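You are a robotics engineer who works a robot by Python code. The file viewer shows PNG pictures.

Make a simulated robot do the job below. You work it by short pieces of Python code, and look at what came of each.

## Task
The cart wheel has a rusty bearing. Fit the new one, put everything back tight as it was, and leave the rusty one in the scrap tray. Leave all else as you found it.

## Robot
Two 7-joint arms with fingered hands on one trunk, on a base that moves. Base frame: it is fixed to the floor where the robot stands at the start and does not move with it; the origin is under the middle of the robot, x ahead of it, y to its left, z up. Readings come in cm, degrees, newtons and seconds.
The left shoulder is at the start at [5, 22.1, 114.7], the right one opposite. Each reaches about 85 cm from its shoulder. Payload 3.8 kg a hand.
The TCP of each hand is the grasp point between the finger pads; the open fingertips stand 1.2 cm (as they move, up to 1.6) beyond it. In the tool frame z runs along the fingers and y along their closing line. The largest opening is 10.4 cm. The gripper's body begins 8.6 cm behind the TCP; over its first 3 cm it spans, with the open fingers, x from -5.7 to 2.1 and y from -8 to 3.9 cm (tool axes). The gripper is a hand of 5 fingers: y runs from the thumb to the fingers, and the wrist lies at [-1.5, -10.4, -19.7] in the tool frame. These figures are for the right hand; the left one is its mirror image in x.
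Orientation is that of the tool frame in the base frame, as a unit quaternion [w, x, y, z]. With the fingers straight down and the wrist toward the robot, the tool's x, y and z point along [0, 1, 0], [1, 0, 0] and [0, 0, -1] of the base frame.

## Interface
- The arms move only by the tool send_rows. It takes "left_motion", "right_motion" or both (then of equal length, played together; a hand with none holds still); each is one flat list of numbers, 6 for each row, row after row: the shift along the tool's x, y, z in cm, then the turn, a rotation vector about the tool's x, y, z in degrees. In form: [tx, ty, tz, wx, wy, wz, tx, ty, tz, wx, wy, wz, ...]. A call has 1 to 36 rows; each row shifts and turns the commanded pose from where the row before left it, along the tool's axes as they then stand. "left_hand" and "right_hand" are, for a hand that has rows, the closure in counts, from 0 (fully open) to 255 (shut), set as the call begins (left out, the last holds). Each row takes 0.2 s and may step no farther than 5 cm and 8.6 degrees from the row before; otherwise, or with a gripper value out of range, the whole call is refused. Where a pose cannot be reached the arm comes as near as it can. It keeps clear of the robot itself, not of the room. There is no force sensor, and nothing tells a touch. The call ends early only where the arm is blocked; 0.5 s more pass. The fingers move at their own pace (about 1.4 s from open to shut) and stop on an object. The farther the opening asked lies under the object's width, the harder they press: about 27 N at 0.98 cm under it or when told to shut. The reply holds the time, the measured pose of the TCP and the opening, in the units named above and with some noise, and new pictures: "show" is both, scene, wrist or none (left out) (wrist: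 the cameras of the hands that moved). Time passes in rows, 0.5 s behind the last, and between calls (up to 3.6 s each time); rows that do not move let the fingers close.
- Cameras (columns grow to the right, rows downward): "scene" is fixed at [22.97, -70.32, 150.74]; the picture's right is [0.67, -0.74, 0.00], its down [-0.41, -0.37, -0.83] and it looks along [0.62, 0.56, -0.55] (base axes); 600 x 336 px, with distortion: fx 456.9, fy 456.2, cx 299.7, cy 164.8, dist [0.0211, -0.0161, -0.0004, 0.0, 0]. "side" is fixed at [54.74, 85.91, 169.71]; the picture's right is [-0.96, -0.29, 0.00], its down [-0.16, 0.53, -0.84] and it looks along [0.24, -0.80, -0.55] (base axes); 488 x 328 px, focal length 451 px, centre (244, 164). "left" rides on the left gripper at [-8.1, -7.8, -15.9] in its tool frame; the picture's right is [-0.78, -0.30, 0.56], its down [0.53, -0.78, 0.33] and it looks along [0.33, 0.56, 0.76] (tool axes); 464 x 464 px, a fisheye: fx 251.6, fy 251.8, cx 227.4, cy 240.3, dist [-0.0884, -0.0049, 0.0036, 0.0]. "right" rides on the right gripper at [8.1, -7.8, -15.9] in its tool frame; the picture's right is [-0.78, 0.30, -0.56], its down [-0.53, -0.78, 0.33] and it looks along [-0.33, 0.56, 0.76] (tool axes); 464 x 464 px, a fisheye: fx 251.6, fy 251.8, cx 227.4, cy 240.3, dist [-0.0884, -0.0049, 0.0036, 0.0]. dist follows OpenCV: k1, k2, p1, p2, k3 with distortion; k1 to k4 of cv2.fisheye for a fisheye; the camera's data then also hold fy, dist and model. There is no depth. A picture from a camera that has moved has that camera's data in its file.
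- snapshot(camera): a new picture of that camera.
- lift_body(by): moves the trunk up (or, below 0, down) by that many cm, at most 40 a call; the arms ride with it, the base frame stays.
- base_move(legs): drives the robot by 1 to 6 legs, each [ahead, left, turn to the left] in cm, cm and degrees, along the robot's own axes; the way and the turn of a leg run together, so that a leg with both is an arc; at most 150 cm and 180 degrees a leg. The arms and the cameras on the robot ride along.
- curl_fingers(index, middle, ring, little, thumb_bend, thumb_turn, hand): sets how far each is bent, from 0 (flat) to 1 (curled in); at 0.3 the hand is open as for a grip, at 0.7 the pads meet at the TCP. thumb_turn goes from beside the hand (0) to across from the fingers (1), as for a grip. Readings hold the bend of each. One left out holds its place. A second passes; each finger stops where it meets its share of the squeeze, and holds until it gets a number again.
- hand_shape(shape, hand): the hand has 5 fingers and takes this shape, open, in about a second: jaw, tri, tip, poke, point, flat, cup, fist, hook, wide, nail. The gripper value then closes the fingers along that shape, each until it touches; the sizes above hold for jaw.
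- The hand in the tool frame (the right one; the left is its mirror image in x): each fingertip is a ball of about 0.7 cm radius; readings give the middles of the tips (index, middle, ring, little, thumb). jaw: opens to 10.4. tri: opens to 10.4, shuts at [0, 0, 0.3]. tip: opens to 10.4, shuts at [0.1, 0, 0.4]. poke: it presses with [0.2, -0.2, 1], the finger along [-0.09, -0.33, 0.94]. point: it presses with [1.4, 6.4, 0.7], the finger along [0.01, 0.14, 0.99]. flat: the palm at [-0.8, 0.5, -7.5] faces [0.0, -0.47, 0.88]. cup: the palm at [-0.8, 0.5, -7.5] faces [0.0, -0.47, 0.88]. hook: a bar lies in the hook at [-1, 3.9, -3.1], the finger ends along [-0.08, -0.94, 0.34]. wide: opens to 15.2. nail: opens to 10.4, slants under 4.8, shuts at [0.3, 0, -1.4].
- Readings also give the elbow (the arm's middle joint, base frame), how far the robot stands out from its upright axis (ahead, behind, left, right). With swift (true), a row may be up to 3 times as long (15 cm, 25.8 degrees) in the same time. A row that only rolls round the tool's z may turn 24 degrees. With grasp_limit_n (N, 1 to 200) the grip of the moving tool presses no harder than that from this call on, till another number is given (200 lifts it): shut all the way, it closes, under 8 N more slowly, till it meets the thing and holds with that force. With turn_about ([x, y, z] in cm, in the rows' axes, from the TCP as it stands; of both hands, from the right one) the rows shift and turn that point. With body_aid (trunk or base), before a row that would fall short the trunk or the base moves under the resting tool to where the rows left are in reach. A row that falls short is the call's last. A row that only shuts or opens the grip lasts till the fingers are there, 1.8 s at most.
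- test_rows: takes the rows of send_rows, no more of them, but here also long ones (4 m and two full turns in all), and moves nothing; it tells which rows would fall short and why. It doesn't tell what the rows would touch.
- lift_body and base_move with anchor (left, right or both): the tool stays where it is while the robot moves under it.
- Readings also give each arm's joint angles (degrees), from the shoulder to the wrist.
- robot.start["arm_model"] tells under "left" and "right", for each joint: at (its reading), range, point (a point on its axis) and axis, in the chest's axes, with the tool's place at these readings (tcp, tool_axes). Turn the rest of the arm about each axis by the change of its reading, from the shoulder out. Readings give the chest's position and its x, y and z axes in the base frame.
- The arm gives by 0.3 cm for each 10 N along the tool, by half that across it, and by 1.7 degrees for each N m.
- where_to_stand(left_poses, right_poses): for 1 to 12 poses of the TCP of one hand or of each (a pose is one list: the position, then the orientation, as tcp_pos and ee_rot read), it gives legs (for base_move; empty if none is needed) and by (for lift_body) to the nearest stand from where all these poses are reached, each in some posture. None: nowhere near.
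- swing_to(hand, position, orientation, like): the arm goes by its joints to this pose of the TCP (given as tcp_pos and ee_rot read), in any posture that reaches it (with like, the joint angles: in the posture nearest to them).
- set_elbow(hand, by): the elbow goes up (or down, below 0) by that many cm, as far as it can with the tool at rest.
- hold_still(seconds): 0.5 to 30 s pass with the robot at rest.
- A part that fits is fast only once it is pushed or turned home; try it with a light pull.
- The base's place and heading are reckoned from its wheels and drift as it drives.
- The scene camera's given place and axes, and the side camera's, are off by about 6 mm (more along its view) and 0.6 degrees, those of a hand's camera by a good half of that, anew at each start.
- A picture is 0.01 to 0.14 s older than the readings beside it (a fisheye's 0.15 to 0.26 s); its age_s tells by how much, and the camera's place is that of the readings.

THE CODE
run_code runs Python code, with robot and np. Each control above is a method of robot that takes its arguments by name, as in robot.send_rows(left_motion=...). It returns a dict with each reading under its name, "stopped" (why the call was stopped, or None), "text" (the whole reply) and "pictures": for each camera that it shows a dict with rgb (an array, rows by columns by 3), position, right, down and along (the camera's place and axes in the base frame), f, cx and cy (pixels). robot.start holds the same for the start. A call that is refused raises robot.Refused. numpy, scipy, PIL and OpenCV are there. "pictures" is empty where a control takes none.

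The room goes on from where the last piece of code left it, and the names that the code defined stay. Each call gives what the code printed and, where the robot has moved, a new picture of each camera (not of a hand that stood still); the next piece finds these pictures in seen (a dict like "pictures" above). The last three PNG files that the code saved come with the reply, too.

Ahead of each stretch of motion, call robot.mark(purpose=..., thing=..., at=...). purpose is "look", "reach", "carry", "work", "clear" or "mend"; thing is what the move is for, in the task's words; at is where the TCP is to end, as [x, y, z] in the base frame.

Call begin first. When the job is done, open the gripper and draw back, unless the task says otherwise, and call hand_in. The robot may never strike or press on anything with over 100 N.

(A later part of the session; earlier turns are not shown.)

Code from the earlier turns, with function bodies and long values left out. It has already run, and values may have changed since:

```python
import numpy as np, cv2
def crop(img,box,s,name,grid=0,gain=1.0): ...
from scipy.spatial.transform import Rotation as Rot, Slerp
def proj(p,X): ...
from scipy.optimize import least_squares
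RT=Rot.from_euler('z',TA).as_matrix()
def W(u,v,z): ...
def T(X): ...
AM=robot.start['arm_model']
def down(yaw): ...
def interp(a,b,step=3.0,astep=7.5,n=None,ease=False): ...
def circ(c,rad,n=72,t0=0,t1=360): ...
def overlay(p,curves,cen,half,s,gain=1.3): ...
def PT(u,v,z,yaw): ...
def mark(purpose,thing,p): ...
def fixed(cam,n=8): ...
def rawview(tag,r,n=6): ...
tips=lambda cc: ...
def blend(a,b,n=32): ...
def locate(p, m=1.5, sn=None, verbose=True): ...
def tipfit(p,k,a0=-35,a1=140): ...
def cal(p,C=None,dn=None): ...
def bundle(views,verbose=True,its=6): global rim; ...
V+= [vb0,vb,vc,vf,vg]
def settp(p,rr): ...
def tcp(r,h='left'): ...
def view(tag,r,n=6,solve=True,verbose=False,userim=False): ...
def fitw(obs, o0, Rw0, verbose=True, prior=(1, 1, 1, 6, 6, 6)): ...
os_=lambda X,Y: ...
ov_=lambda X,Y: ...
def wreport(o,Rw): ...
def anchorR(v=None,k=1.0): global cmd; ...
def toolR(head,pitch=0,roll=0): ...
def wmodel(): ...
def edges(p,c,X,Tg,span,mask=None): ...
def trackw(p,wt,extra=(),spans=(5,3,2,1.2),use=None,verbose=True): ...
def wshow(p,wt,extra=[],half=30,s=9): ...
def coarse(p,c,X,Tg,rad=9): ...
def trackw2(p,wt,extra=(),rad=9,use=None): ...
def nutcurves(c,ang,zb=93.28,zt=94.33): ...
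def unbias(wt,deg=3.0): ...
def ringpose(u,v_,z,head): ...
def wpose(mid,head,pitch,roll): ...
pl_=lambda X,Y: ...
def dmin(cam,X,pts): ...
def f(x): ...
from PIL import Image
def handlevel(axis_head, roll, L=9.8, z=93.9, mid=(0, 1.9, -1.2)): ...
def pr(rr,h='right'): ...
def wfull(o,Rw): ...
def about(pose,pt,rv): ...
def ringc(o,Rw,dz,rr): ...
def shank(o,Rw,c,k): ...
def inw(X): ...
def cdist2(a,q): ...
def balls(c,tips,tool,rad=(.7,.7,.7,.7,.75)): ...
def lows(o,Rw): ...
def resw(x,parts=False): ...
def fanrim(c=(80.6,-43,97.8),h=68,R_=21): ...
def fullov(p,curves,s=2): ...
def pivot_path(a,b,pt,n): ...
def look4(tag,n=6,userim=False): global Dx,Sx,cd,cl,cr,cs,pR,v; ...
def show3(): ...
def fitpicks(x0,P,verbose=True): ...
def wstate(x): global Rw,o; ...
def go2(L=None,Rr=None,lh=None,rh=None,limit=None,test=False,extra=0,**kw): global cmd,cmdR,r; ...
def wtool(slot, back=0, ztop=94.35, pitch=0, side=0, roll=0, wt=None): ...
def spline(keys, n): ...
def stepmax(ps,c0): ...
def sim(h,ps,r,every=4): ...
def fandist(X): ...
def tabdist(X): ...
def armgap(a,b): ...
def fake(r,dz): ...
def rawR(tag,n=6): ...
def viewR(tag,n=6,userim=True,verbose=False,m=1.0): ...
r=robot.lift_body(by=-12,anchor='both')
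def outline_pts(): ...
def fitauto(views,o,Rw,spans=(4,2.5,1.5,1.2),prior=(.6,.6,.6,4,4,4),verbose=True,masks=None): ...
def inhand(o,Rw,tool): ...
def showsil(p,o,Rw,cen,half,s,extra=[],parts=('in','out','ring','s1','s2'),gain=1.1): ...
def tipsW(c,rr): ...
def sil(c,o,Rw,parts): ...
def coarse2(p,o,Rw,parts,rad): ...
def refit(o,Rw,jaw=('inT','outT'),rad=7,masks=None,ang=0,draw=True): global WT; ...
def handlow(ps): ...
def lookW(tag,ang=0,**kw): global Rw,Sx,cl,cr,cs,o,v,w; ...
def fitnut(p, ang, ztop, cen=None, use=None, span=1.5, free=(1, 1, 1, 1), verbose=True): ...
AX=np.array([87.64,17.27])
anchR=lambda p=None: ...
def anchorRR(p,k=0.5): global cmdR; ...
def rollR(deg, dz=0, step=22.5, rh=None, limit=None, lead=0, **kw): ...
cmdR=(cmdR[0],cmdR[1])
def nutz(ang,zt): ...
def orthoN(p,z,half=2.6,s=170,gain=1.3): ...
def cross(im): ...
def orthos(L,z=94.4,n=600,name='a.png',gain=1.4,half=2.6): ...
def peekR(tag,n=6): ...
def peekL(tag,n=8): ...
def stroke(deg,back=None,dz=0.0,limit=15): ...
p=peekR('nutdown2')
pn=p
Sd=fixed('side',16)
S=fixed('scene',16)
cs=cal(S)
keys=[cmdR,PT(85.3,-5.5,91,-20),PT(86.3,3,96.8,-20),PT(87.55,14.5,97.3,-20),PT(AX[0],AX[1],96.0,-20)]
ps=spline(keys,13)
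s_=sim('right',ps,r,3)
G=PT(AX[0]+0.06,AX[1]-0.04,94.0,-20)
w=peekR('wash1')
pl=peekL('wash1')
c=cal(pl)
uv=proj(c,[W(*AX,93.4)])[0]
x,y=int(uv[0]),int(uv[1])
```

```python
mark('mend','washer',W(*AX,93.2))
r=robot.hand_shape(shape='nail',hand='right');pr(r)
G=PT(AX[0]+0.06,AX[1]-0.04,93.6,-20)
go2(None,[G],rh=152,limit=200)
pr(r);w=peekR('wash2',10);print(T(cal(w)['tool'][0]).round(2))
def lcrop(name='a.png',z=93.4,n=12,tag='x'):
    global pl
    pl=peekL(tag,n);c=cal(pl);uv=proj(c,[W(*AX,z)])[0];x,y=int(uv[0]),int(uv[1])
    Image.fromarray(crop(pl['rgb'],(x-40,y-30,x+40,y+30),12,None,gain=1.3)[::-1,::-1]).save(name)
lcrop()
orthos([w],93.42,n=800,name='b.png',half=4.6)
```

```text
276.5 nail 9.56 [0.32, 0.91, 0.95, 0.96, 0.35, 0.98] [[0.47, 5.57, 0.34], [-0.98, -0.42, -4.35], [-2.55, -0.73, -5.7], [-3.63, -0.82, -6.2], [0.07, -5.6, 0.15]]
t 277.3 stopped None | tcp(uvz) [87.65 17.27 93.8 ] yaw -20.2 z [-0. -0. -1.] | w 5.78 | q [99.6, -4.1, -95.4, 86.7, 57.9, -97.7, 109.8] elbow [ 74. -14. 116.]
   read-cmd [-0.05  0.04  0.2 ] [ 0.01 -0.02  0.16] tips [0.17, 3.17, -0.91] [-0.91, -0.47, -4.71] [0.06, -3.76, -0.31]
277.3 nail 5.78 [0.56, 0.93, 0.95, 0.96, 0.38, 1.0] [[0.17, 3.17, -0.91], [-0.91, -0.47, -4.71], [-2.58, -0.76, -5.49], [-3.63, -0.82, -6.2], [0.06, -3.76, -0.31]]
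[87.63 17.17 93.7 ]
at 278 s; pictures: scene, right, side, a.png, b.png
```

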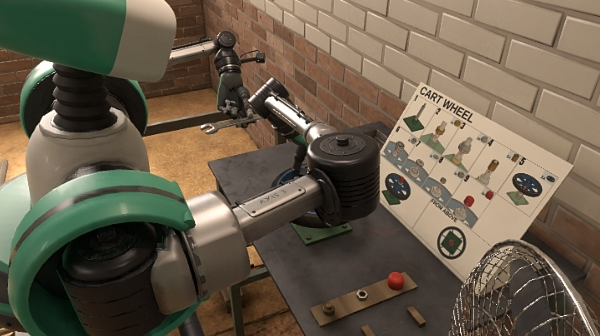

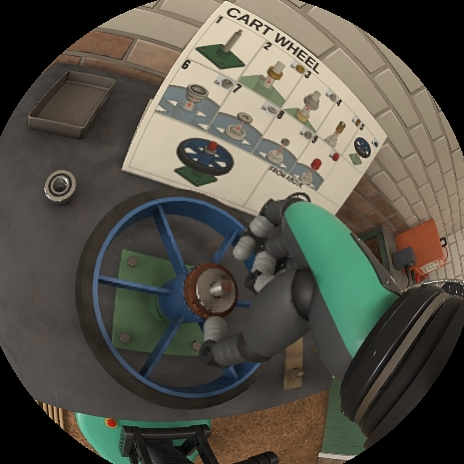

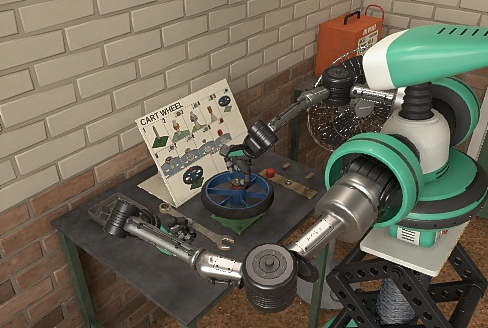

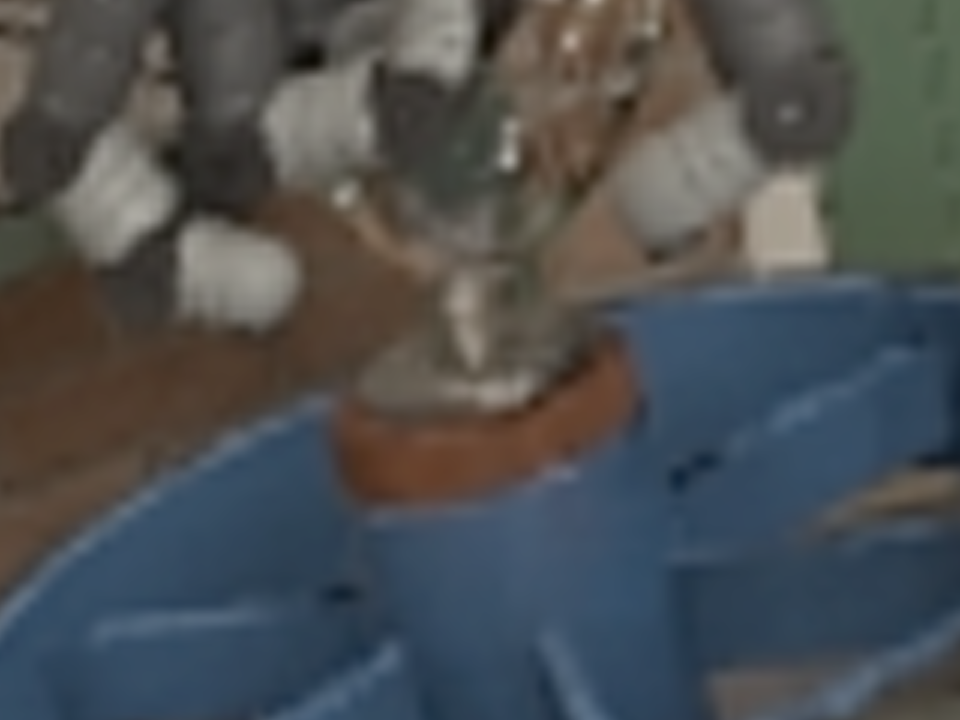

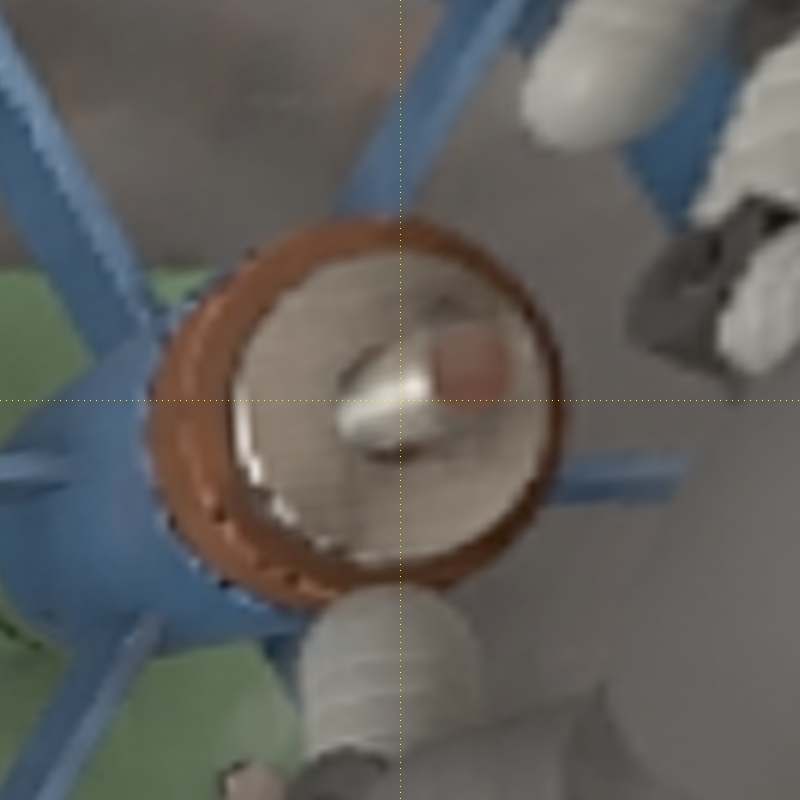

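```python
G=PT(AX[0]+0.03,AX[1]+0.03,92.7,-20)
mark('reach','washer',W(*AX,92.2))
go2(None,[cmdR]+interp(cmdR,G,n=3),rh=159)
pr(r);w=peekR('wash3',10);t,R=cal(w)['tool'];print(T(t).round(2))
for k in (0,4):print((T(t+R@np.array(r['right_fingertips'][k]))-[*AX,0]).round(2))
lcrop()
orthos([w],93.42,n=800,name='b.png',half=4.6)
```

```text
t 278.8 stopped None | tcp(uvz) [87.42 17.32 92.83] yaw -20.1 z [-0.002 -0.002 -1.   ] | w 3.97 | q [98.6, -4.5, -96.2, 86.4, 57.1, -97.2, 110.3] elbow [ 75. -14. 116.]
   read-cmd [-0.25  0.02  0.13] [ 0.06 -0.12  0.06] tips [0.19, 2.64, -1.36] [-0.91, -0.47, -4.71] [0.02, -2.72, -1.5]
278.8 nail 3.97 [0.66, 0.93, 0.95, 0.96, 0.43, 1.0] [[0.19, 2.64, -1.36], [-0.91, -0.47, -4.71], [-2.58, -0.76, -5.49], [-3.63, -0.82, -6.2], [0.02, -2.72, -1.5]]
[87.55 17.23 92.89]
[ 2.46 -0.76 94.25]
[-2.63  0.92 94.4 ]
at 279 s; pictures: scene, right, side, a.png, b.png
```

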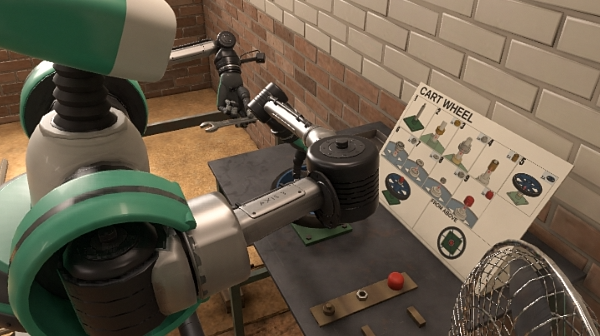

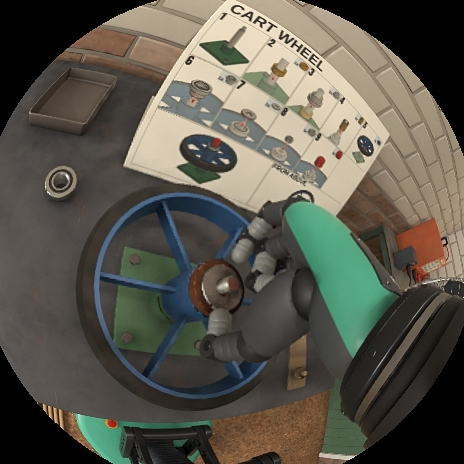

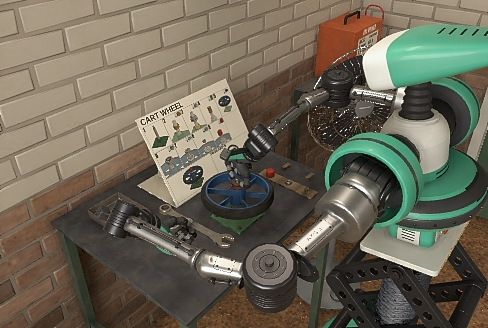

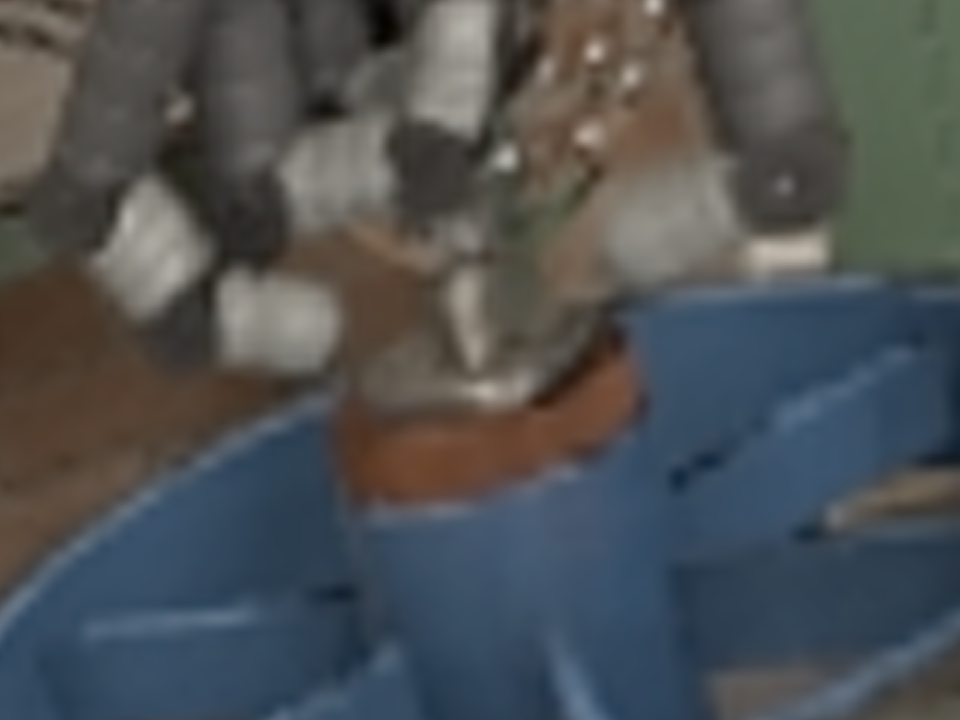

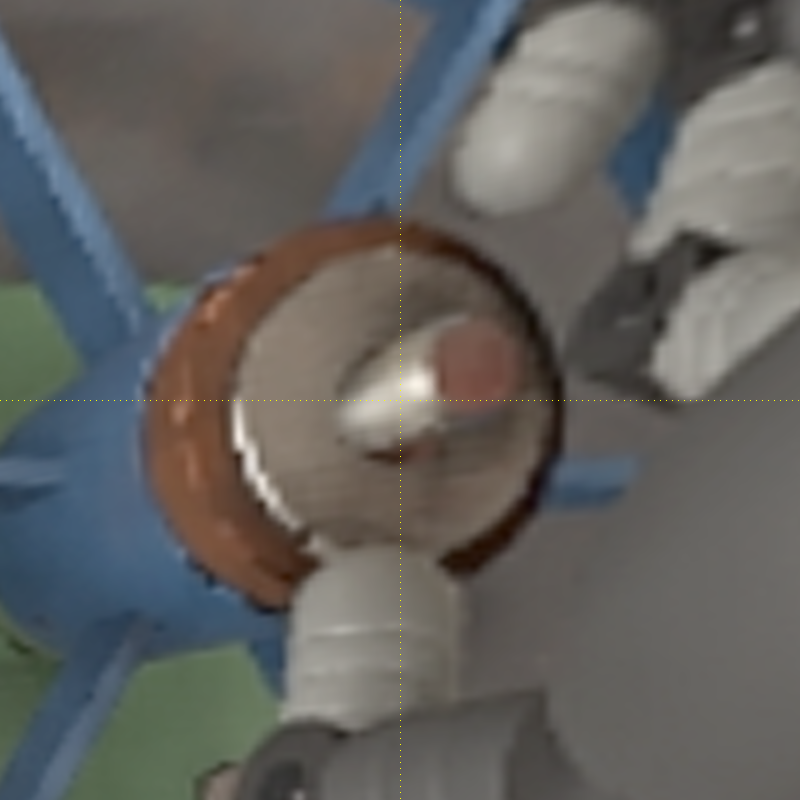

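```python
G=PT(AX[0]+0.1,AX[1]-0.03,91.98,-20)
go2(None,interp(cmdR,G,n=2))
w=peekR('wash4',10);t,R=cal(w)['tool'];print(T(t).round(2))
for k in (0,4):print((T(t+R@np.array(r['right_fingertips'][k]))-[*AX,0]).round(2))
go2(None,[G],rh=255,limit=5)
pr(r);w=peekR('wash5',10);t,R=cal(w)['tool'];print(T(t).round(2))
for k in (0,4):print((T(t+R@np.array(r['right_fingertips'][k]))-[*AX,0]).round(2))
lcrop()
orthos([w],93.42,n=800,name='b.png',half=4.6)
```

```text
t 279.8 stopped None | tcp(uvz) [87.71 17.23 92.27] yaw -20.2 z [ 0.001 -0.002 -1.   ] | w 4.01 | q [97.2, -4.3, -95.5, 86.4, 55.4, -97.7, 109.9] elbow [ 74. -14. 115.]
   read-cmd [-0.03 -0.01  0.29] [-0.09 -0.06  0.16] tips [0.2, 2.73, -1.36] [-0.91, -0.47, -4.71] [0.02, -2.72, -1.5]
[87.63 17.22 92.13]
[ 2.62 -0.8  93.49]
[-2.56  0.9  93.64]
t 281.1 stopped None | tcp(uvz) [87.68 17.26 92.3 ] yaw -20.1 z [-0.002  0.001 -1.   ] | w 3.22 | q [97.2, -4.3, -95.5, 86.4, 55.4, -97.7, 109.9] elbow [ 75. -13. 115.]
   read-cmd [-0.06  0.02  0.32] [0.12 0.03 0.06] tips [0.26, 2.2, -1.39] [-0.94, -0.34, -5.37] [0.07, -2.41, -1.51]
281.1 nail 3.22 [0.7, 0.97, 0.99, 1.0, 0.5, 1.0] [[0.26, 2.2, -1.39], [-0.94, -0.34, -5.37], [-2.46, -0.66, -6.07], [-3.58, -0.75, -6.7], [0.07, -2.41, -1.51]]
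[87.57 17.25 92.14]
[ 2.09 -0.53 93.53]
[-2.31  0.87 93.66]
at 281 s; pictures: scene, right, side, a.png, b.png
```

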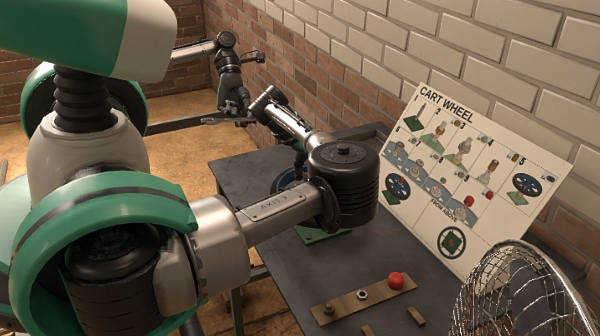

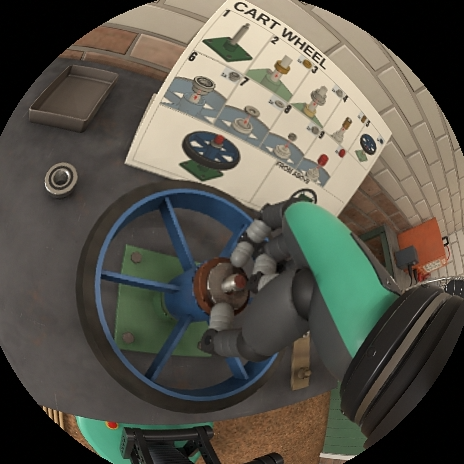

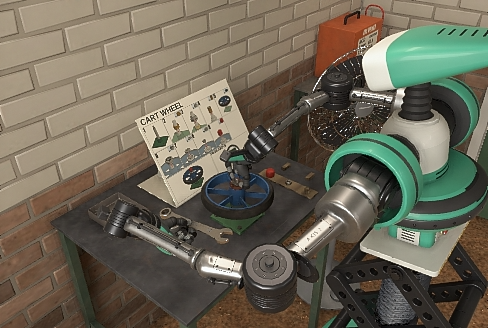

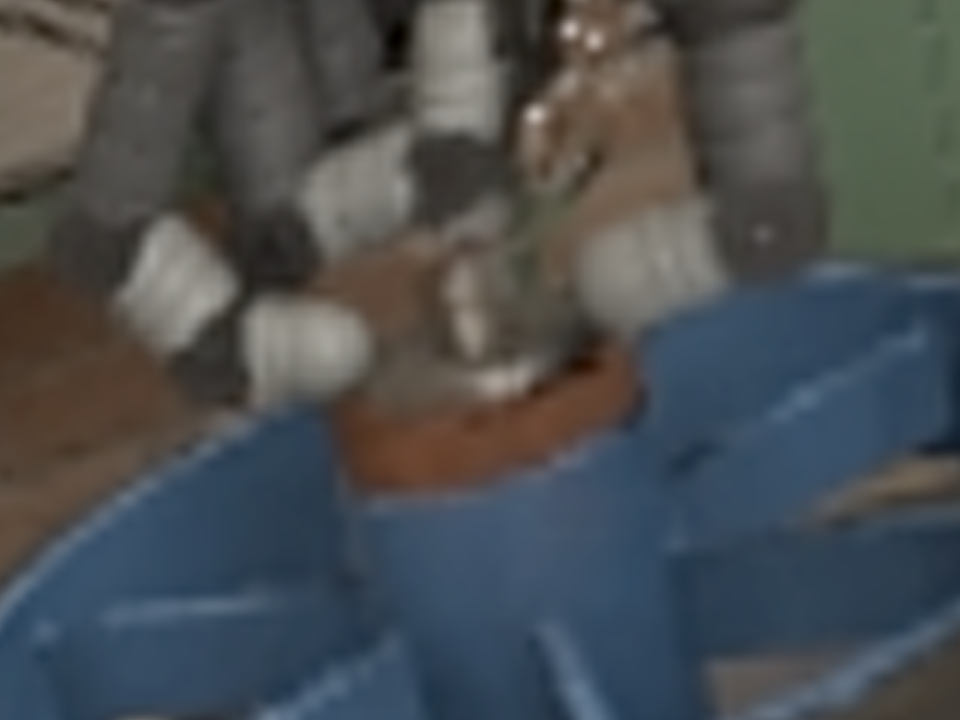

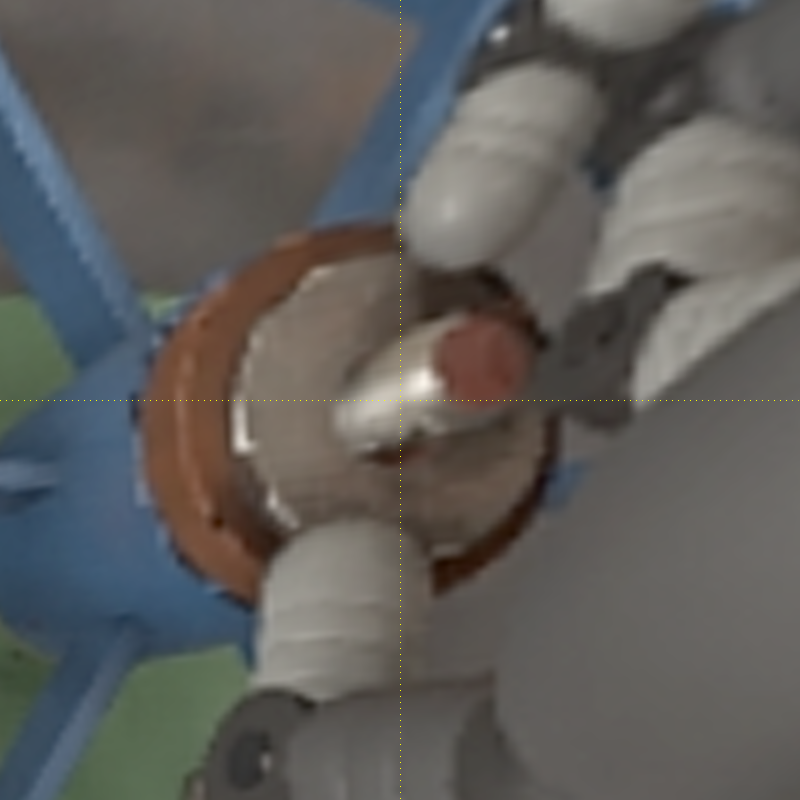

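```python
G1=PT(AX[0]+0.1,AX[1]-0.03,94.3,-20);mark('carry','washer',G1[0])
go2(None,interp(cmdR,G1,n=4))
pr(r);w=peekR('wash6',10);t,R=cal(w)['tool'];print(T(t).round(2))
lcrop(z=94.4)
orthos([w],95.55,n=800,name='b.png',half=4.6)
```

```text
t 282.3 stopped None | tcp(uvz) [87.7  17.08 94.44] yaw -20.2 z [-0.002  0.001 -1.   ] | w 3.05 | q [98.8, -3.9, -93.3, 86.8, 56.6, -99.5, 108.6] elbow [ 75. -14. 116.]
   read-cmd [-0.04 -0.16  0.14] [0.12 0.03 0.16] tips [0.26, 2.2, -1.39] [-0.85, -0.34, -5.78] [0.21, -2.3, -1.45]
282.3 nail 3.05 [0.7, 1.0, 1.0, 1.0, 0.5, 1.0] [[0.26, 2.2, -1.39], [-0.85, -0.34, -5.78], [-2.42, -0.51, -6.28], [-3.63, -0.55, -6.92], [0.21, -2.3, -1.45]]
[87.68 17.12 94.19]
at 282 s; pictures: scene, right, side, a.png, b.png
```

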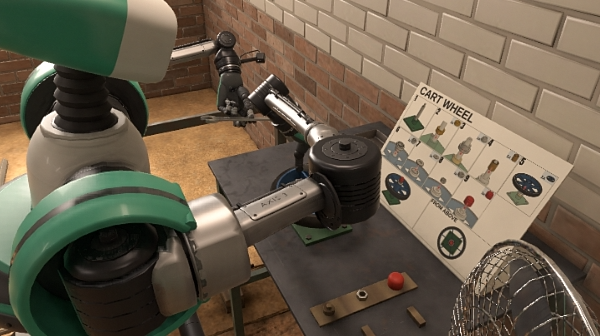

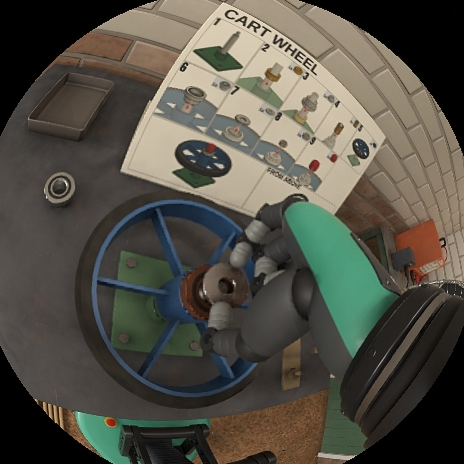

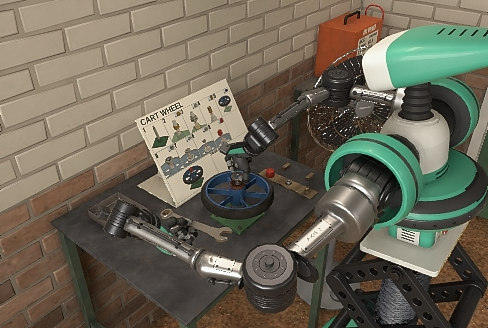

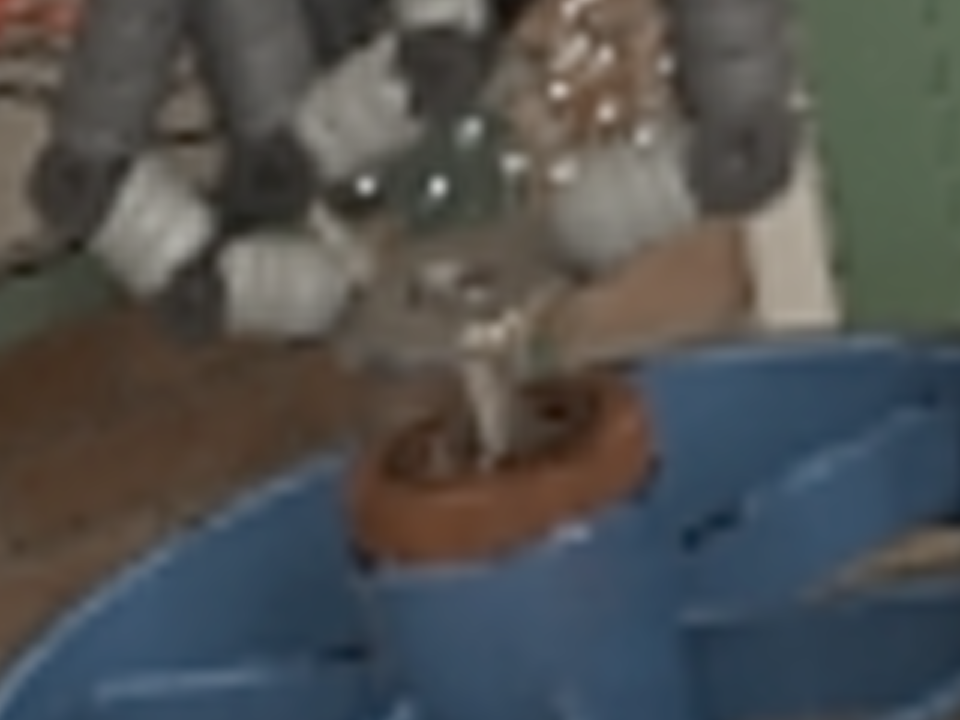

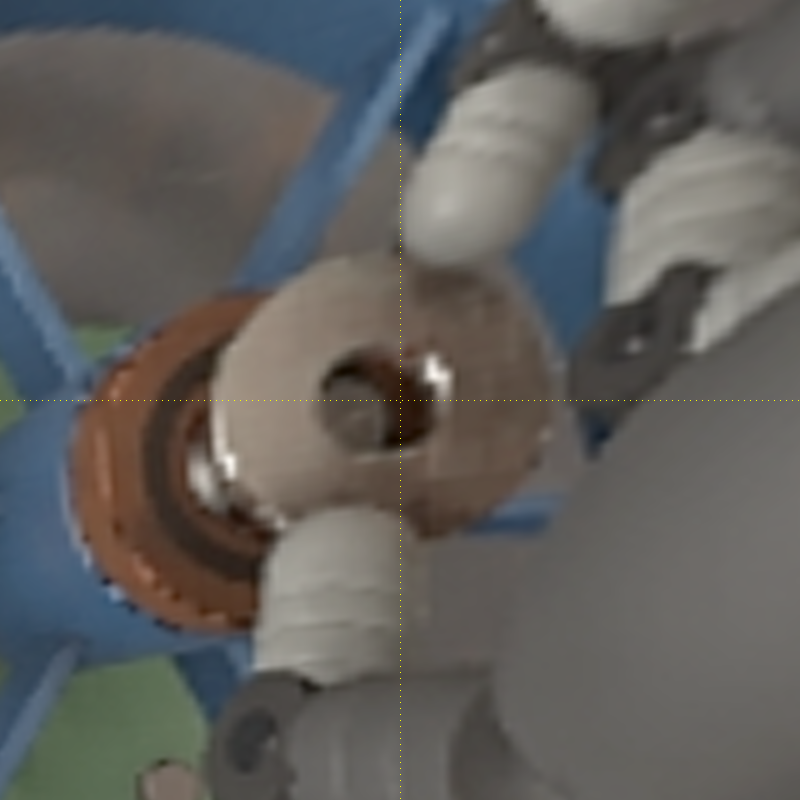

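```python
w=peekR('wash7',16);cr=cal(w);pl=peekL('wash7',16);cl=cal(pl)
uv=proj(cr,[W(*AX,95.5)])[0];print(uv)
crop(w['rgb'],(195,255,259,319),14,'a.png',grid=5,gain=1.3)
uv=proj(cl,[W(*AX,95.5)])[0];print(uv)
crop(pl['rgb'],(320,290,368,326),20,'b.png',grid=5,gain=1.3)
Sd=fixed('side',20);cd=cal(Sd);uv=proj(cd,[W(*AX,95.5)])[0];print(uv);x,y=int(uv[0]),int(uv[1])
crop(Sd['rgb'],(x-20,y-15,x+20,y+15),20,'c.png',grid=5,gain=1.3)
```

```text
[228.50719611 285.80648713]
[343.50859844 308.60568921]
[236.80303618 174.96527367]
at 282 s; pictures: a.png, b.png, c.png
```

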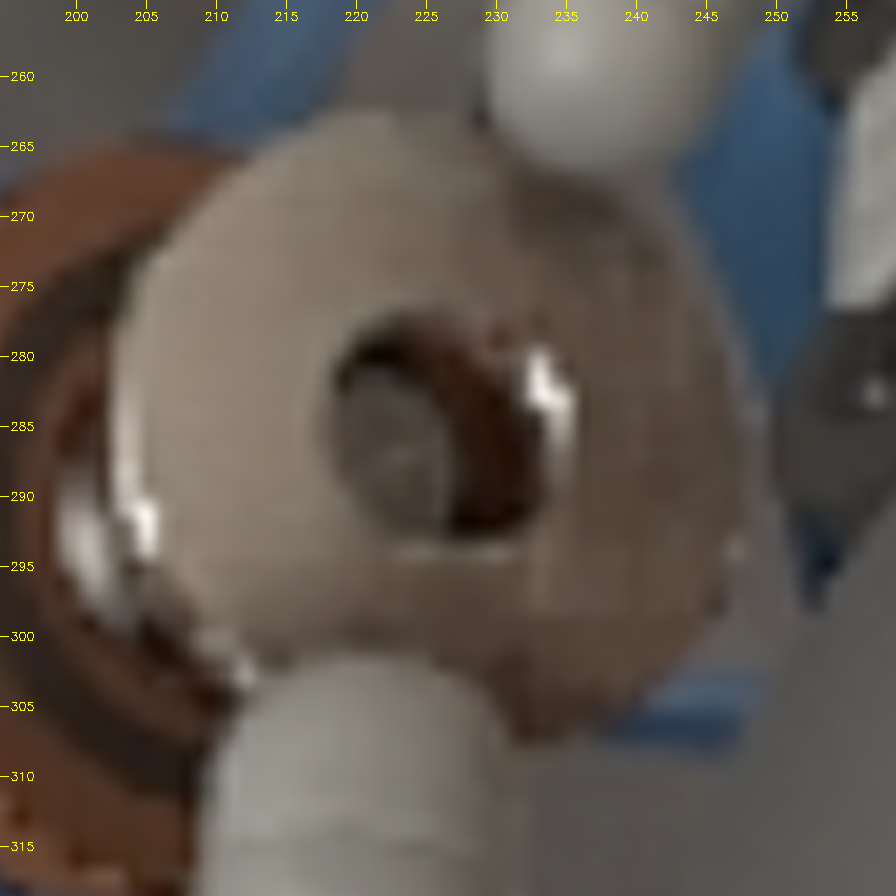

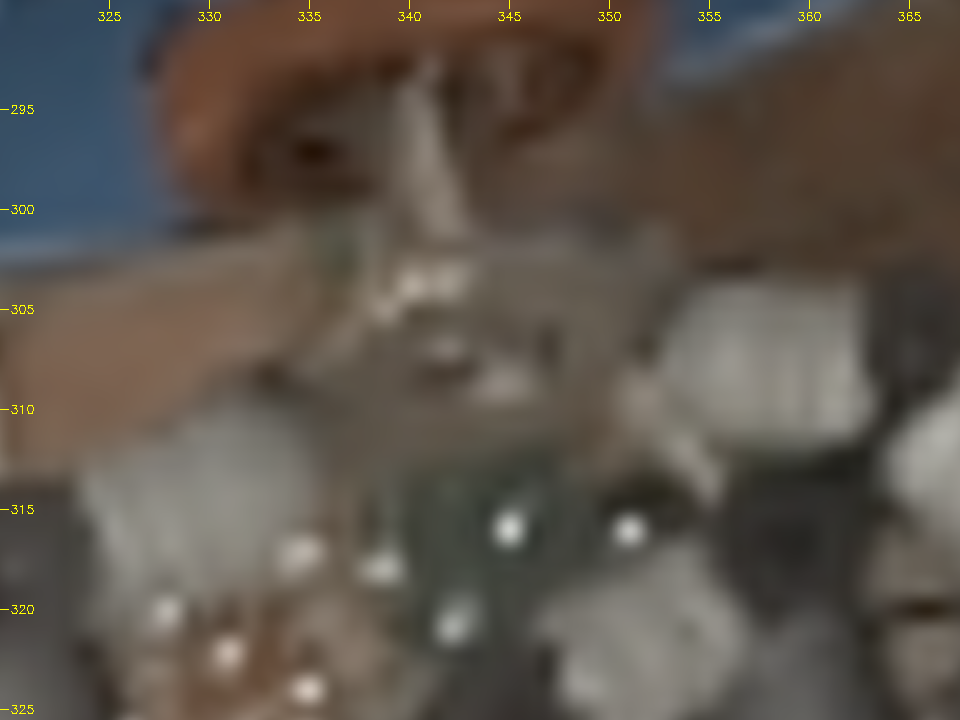

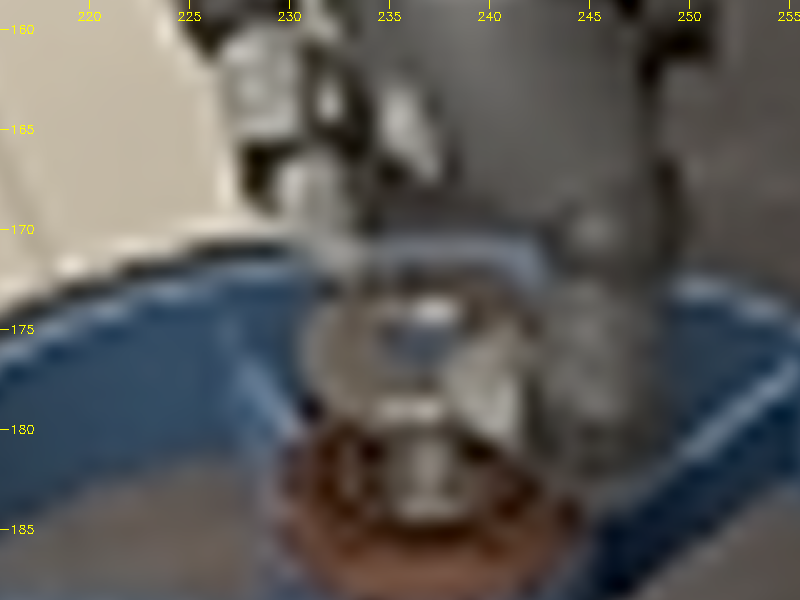

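```python
def disc(x,rad,n=180,dz=0):
    Rd=RT@Rot.from_rotvec(np.radians([x[3],x[4],0])).as_matrix();t=np.linspace(0,2*np.pi,n,endpoint=False)
    return W(*x[:3])+np.c_[rad*np.cos(t),rad*np.sin(t),np.full(n,dz)]@Rd.T
def pdist(c,C,q):
    a=proj(c,C);d=np.array(q)[:,None]-a[None];k=np.linalg.norm(d,axis=2).argmin(1);tg=np.roll(a,-1,0)-np.roll(a,1,0);tg/=np.linalg.norm(tg,axis=1)[:,None]
    d=d[np.arange(len(k)),k];return d[:,0]*tg[k,1]-d[:,1]*tg[k,0]
O=[(221,262.7),(215,264.5),(210,268),(205.5,273.5),(204,280),(204.8,288),(207.5,295),(211.5,300.5),(233,307.3),(238,306),(243,302),(246.5,297),(248,289),(247.3,282),(244,275),(240,270)]
H=[(223,276.8),(219,279.5),(217.7,285),(219.5,290),(224,293.5),(229,294),(233.5,291),(235.5,285),(234,280),(229,277)]
f=lambda x:np.r_[pdist(cr,disc(x,1.78),O),pdist(cr,disc(x,x[5]),H),(proj(cl,[W(*x[:3])])[0]-[343.3,307.2]),(proj(cd,[W(*x[:3])])[0]-[236.5,175.4])]
s=least_squares(f,[*AX,95.4,-10,0,.65],diff_step=1e-4,loss='soft_l1',f_scale=.4);print(s.x.round(2),np.abs(s.fun).mean().round(2));x=s.x
t,R=cr['tool'];nrm=RT@Rot.from_rotvec(np.radians([x[3],x[4],0])).as_matrix()[:,2]
print('in tool',(R.T@(W(*x[:3])-t)).round(2),'normal',(R.T@nrm).round(2))
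Image.fromarray(np.hstack([overlay(w,[disc(x,1.78),disc(x,x[5])],W(*x[:3]),32,9),overlay(pl,[disc(x,1.78,60),disc(x,x[5],20)],W(*x[:3]),16,18)])).save('a.png')
```

```text
[ 87.76  17.23  95.22 -10.53   5.71   0.71] 0.21
in tool [ 0.13  0.03 -1.03] normal [ 0.2   0.03 -0.98]
at 282 s; pictures: a.png
```

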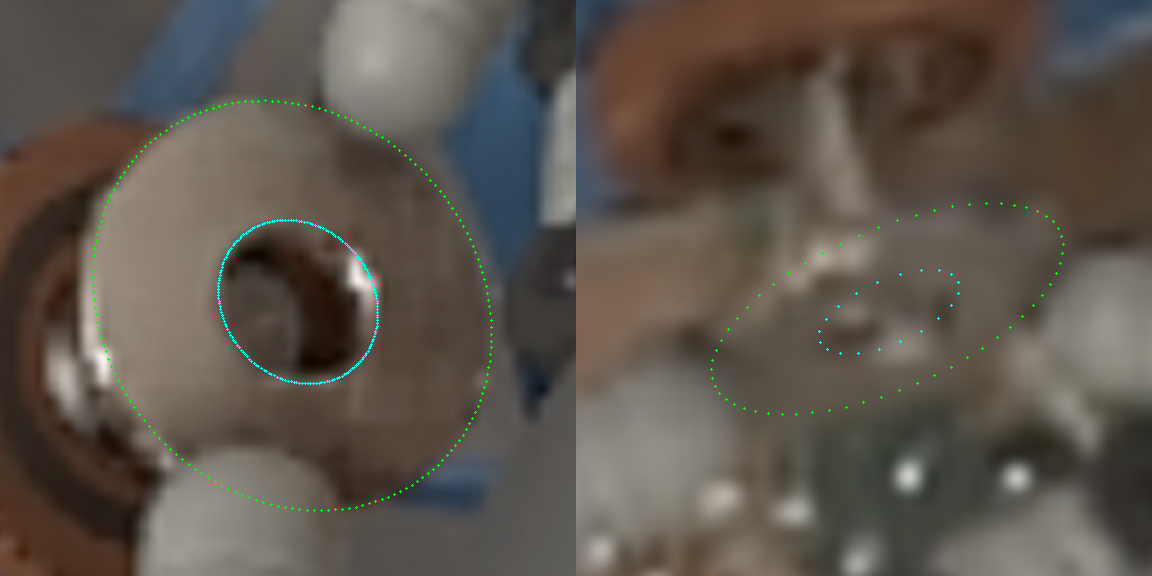

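```python
PEG=np.array([77.3,-6.6])
def pegc(pg,zb=81.5,zt=82.15):return [circ(W(*pg,80.52),1.1),circ(W(*pg,zb),1.1),circ(W(*pg,zt),.45,30)]
S=fixed('scene',16)
Image.fromarray(np.hstack([overlay(pn,pegc(PEG),W(*PEG,81.5),22,12),overlay(V[67],pegc(PEG),W(*PEG,81.5),22,12)])).save('a.png')
Image.fromarray(np.hstack([overlay(pn,[],W(*PEG,81.5),22,12),overlay(V[67],[],W(*PEG,81.5),22,12)])).save('b.png')
Image.fromarray(np.hstack([overlay(S,pegc(PEG),W(*PEG,81.5),11,24),overlay(S,[],W(*PEG,81.5),11,24)])).save('c.png')
```

```text
at 282 s; pictures: a.png, b.png, c.png
```

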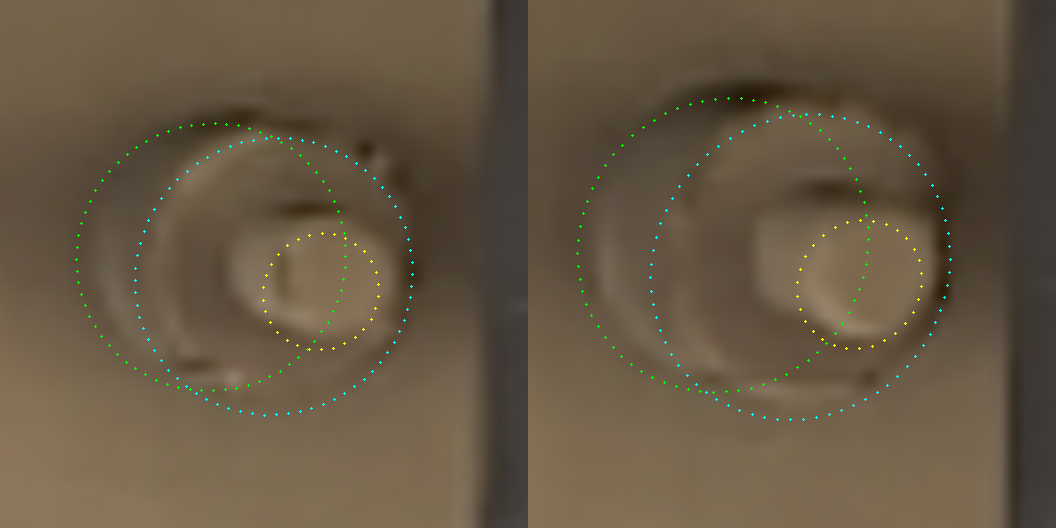

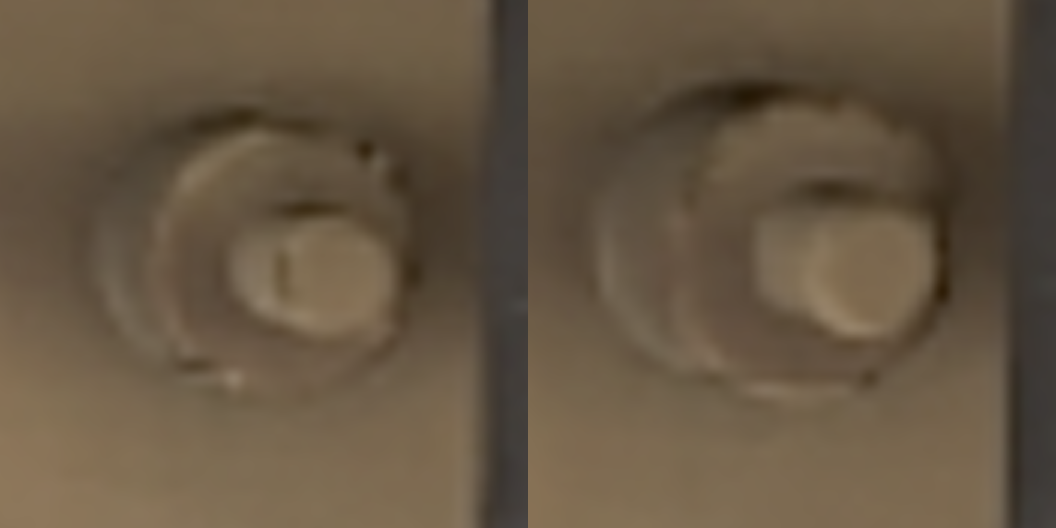

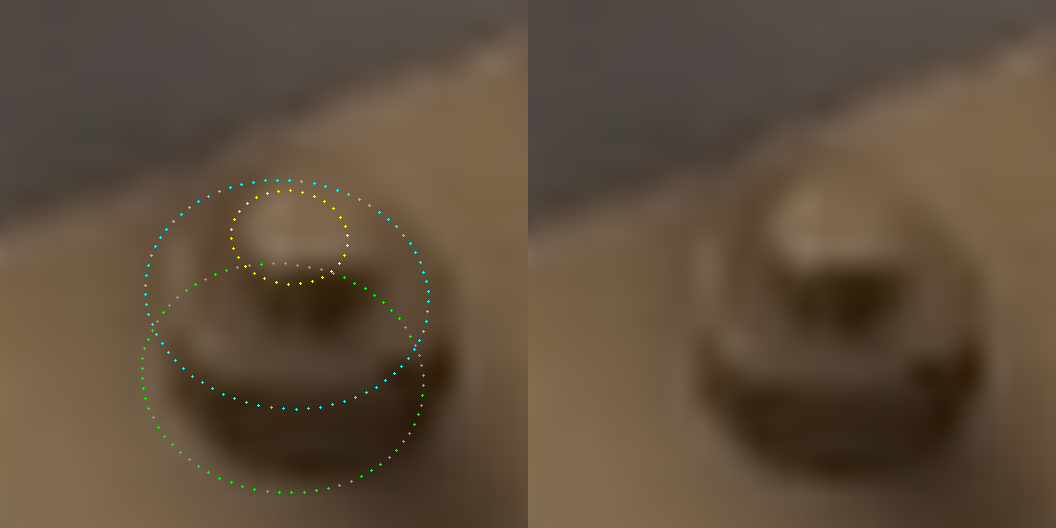

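```python
PEG=np.array([77.42,-6.68]);WIN=np.array([.13,.03,-1.03])
def over(uv,z,yaw,off=WIN):
    R=down(yaw);return (W(uv[0],uv[1],z)-R@np.array([off[0],off[1],0]),R)
keys=[cmdR,PT(87.3,15.8,95.6,-20),PT(83,4.5,95.2,-25),PT(78.3,-5,88.5,-30),over(PEG,82.4,-30)]
ps=spline(keys,19);print(stepmax(ps,cmdR));s_=sim('right',ps,r,3)
print('fan',min(fandist(np.vstack([np.linspace(a[i],a[i+1],8) for i in range(3)])@RT.T) for a in s_))
print([T(p_[0]).round(1).tolist() for p_ in ps])
go2(None,ps,test=True)
```

```text
(np.float64(2.0), np.float64(1.0))
2 [87. 14. 97.] m 12 e 0.0 [ 101.    3.  -91.   96.   58. -103.  110.] el [ 75. -17. 117.] wr [ 76.  16. 116.]
5 [85.  8. 96.] m 10 e 0.0 [ 100.   12.  -91.  108.   59. -105.  114.] el [ 75. -22. 117.] wr [ 74.  11. 116.]
8 [82.  3. 95.] m 8 e 0.0 [  99.   21.  -93.  119.   58. -107.  120.] el [ 74. -27. 116.] wr [ 72.   6. 114.]
11 [80. -2. 92.] m 8 e 0.0 [  97.   30.  -96.  129.   55. -107.  124.] el [ 72. -31. 115.] wr [ 70.   2. 112.]
14 [78. -5. 89.] m 9 e 0.0 [  94.   36. -102.  134.   49. -106.  127.] el [ 71. -33. 113.] wr [ 69.  -1. 108.]
17 [77. -7. 84.] m 10 e 0.0 [  90.   38. -109.  134.   40. -102.  129.] el [ 70. -34. 111.] wr [ 68.  -3. 103.]
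18 [77. -7. 82.] m 11 e 0.0 [  89.   38. -110.  133.   39. -101.  130.] el [ 70. -35. 111.] wr [ 68.  -3. 102.]
fan 7.738386235666004
[[87.5, 16.4, 95.1], [87.1, 15.0, 96.1], [86.5, 13.5, 96.6], [86.0, 11.9, 96.8], [85.3, 10.1, 96.8], [84.6, 8.4, 96.4], [83.9, 6.6, 95.9], [83.1, 4.8, 95.3], [82.3, 3.0, 94.6], [81.6, 1.4, 93.9], [80.8, -0.2, 93.1], [80.1, -1.6, 92.2], [79.4, -2.9, 91.2], [78.8, -4.0, 90.0], [78.3, -4.9, 88.6], [78.0, -5.6, 87.1], [77.7, -6.1, 85.4], [77.5, -6.5, 83.6], [77.3, -6.8, 82.4]]
19 rows: every row is in reach
right fingertips at the last pose, as now bent (base frame): [[70.1, -37.9, 83.9], [67.7, -36.6, 88.2], [66.3, -37.4, 88.8], [65.4, -38.0, 89.4], [67.4, -34.3, 84.0]]
at 282 s; pictures: scene, side
```

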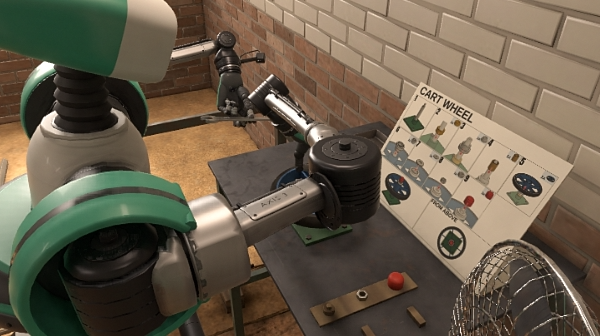

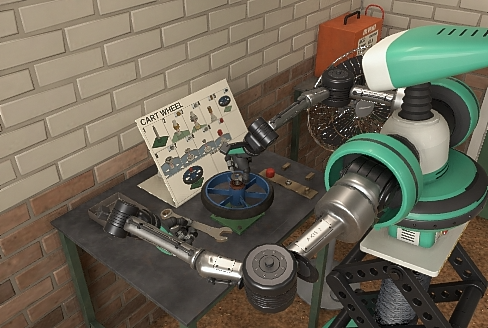

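```python
def fanmin(s_):return min(fandist(np.vstack([np.linspace(a[i],a[i+1],12) for i in range(3)])@RT.T) for a in s_)
for yw in(-20,-30,-40,-50):
    up_=(cmdR[0]+[0,0,.8],cmdR[1])
    keys=[up_,PT(87.2,15.5,96.2,-21),PT(83,4.5,95.2,(-20+yw)/2),PT(78.3,-5,88.5,yw+2),over(PEG,82.4,yw)]
    ps=[up_]+spline(keys,17)+[over(PEG,80.8,yw)];print(yw,end=' ');s_=sim('right',ps,r,100);print('fan',round(fanmin(s_),1))
print(AM['right'] if 'right' in AM else AM)
```

```text
-20 18 [77. -7. 81.] m 10 e 0.0 [  88.   41. -113.  134.   31.  -94.  121.] el [ 69. -36. 110.] wr [ 67.  -5. 101.]
fan 8.0
-30 18 [77. -7. 81.] m 12 e 0.0 [  87.   37. -112.  132.   36. -100.  130.] el [ 70. -34. 110.] wr [ 68.  -3. 101.]
fan 7.7
-40 18 [77. -7. 81.] m 10 e 0.0 [  86.   34. -110.  129.   42. -105.  139.] el [ 71. -33. 109.] wr [ 68.  -1. 101.]
fan 7.5
-50 18 [77. -7. 81.] m 7 e 0.0 [  86.   31. -108.  125.   48. -108.  147.] el [ 71. -31. 109.] wr [ 69.   0. 101.]
fan 7.6
{'at': [27.97, 98.04, 1.85, 115.79, 90.34, -72.81, 27.07], 'range': [[-66.0, 170.0], [-23.0, 147.0], [-147.0, 147.0], [2.0, 144.0], [-164.0, 164.0], [-115.0, 115.0], [-172.0, 172.0]], 'point': [[3.97, -15.2, 0.02], [3.97, -22.1, 0.02], [3.39, -30.77, 1.11], [4.62, -51.0, 5.1], [14.06, -49.07, 10.21], [32.12, -39.36, 18.99], [36.01, -39.36, 15.11]], 'axis': [[0.0, -1.0, 0.0001], [-0.8831, 0.0, -0.4692], [-0.0656, -0.9902, 0.1236], [-0.493, 0.1398, 0.8587], [0.8097, 0.435, 0.394], [0.3214, -0.8903, 0.3225], [0.7084, 0.0, -0.7058]], 'slides': [False, False, False, False, False, False, False], 'tcp': [45.24, -37.86, 0.94], 'tool_axes': [[-0.0002, 1.0, -0.0001], [0.99, 0.0002, 0.141], [0.141, -0.0001, -0.99]], 'A': [array([ 0.00000000e+00, -9.99999995e-01,  9.99999995e-05]), array([-0.88309371,  0.        , -0.46919666]), array([-0.0655975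 , -0.9901622 ,  0.12359528]), array([-0.49301017,  0.13980288,  0.85871772]), array([0.8096696 , 0.43498367, 0.39398521]), array([ 0.32140992, -0.89032747,  0.32250995]), array([ 0.7084056 ,  0.        , -0.70580558])], 'P': array([[ 3.970e+00, -1.520e+01,  2.000e-02],
       [ 3.970e+00, -2.210e+01,  2.000e-02],
       [ 3.390e+00, -3.077e+01,  1.110e+00],
       [ 4.620e+00, -5.100e+01,  5.100e+00],
       [ 1.406e+01, -4.907e+01,  1.021e+01],
       [ 3.212e+01, -3.936e+01,  1.899e+01],
       [ 3.601e+01, -3.936e+01,  1.511e+01]]), 'lo': array([ -66.,  -23., -147.,    2., -164., -115., -172.]), 'hi': array([170., 147., 147., 144., 164., 115., 172.]), 'R0': array([[-1.91951781e-04,  9.90009386e-01,  1.41001346e-01],
       [ 9.99999975e-01,  2.06051981e-04, -8.54007400e-05],
       [-1.13601141e-04,  1.41001326e-01, -9.90009401e-01]])}
at 282 s; pictures: none, as the robot has not moved
```

```python
yw=-20;up_=(cmdR[0]+[0,0,.8],cmdR[1])
keys=[up_,PT(87.2,15.5,96.2,yw),PT(83,4.5,95.2,yw),PT(78.3,-5,88.5,yw),over(PEG,82.3,yw)]
ps=[up_]+spline(keys,17)
mark('carry','washer',over(PEG,80.8,yw)[0]);go2(None,ps)
pr(r);w=peekR('peg0',12);cr=cal(w);t,R=cr['tool'];print(T(t).round(2))
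def wdisc(t,R,off=WIN,n=np.array([.2,.03,-.98])):
    c=T(t+R@off);nn=RT.T@R@n;return np.array([*c,-np.degrees(np.arcsin(nn[1])),np.degrees(np.arcsin(nn[0]))])
x=wdisc(t,R);print(x.round(2))
pegc=lambda pg:[circ(W(*pg,80.52),1.0),circ(W(*pg,81.52),1.0),circ(W(*pg,82.25),.47,30)]
S=fixed('scene',12);Sd=fixed('side',12)
Image.fromarray(np.hstack([overlay(w,[disc(x,1.78,60),disc(x,.7,30)]+pegc(PEG),W(*x[:3]),40,8),overlay(w,[],W(*x[:3]),40,8)])).save('a.png')
Image.fromarray(np.hstack([overlay(Sd,[disc(x,1.78,30)]+pegc(PEG),W(*x[:3]),20,16),overlay(Sd,[],W(*x[:3]),20,16)])).save('b.png')
```

```text
t 286.4 stopped None | tcp(uvz) [77.52 -6.83 82.27] yaw -19.9 z [ 0.001  0.001 -1.   ] | w 3.07 | q [91.7, 42.5, -114.2, 136.6, 33.8, -93.3, 121.8] elbow [ 69. -36. 112.]
   read-cmd [ 0.17 -0.04 -0.03] [-0.04  0.09 -0.1 ] tips [0.3, 2.15, -1.45] [-0.85, -0.34, -5.78] [0.04, -2.26, -1.55]
286.4 nail 3.07 [0.71, 1.0, 1.0, 1.0, 0.5, 1.0] [[0.3, 2.15, -1.45], [-0.85, -0.34, -5.78], [-2.42, -0.51, -6.28], [-3.63, -0.55, -6.92], [0.04, -2.26, -1.55]]
[77.33 -7.04 82.26]
[ 77.4   -6.93  83.29 -10.12   5.47]
at 286 s; pictures: scene, right, side, a.png, b.png
```

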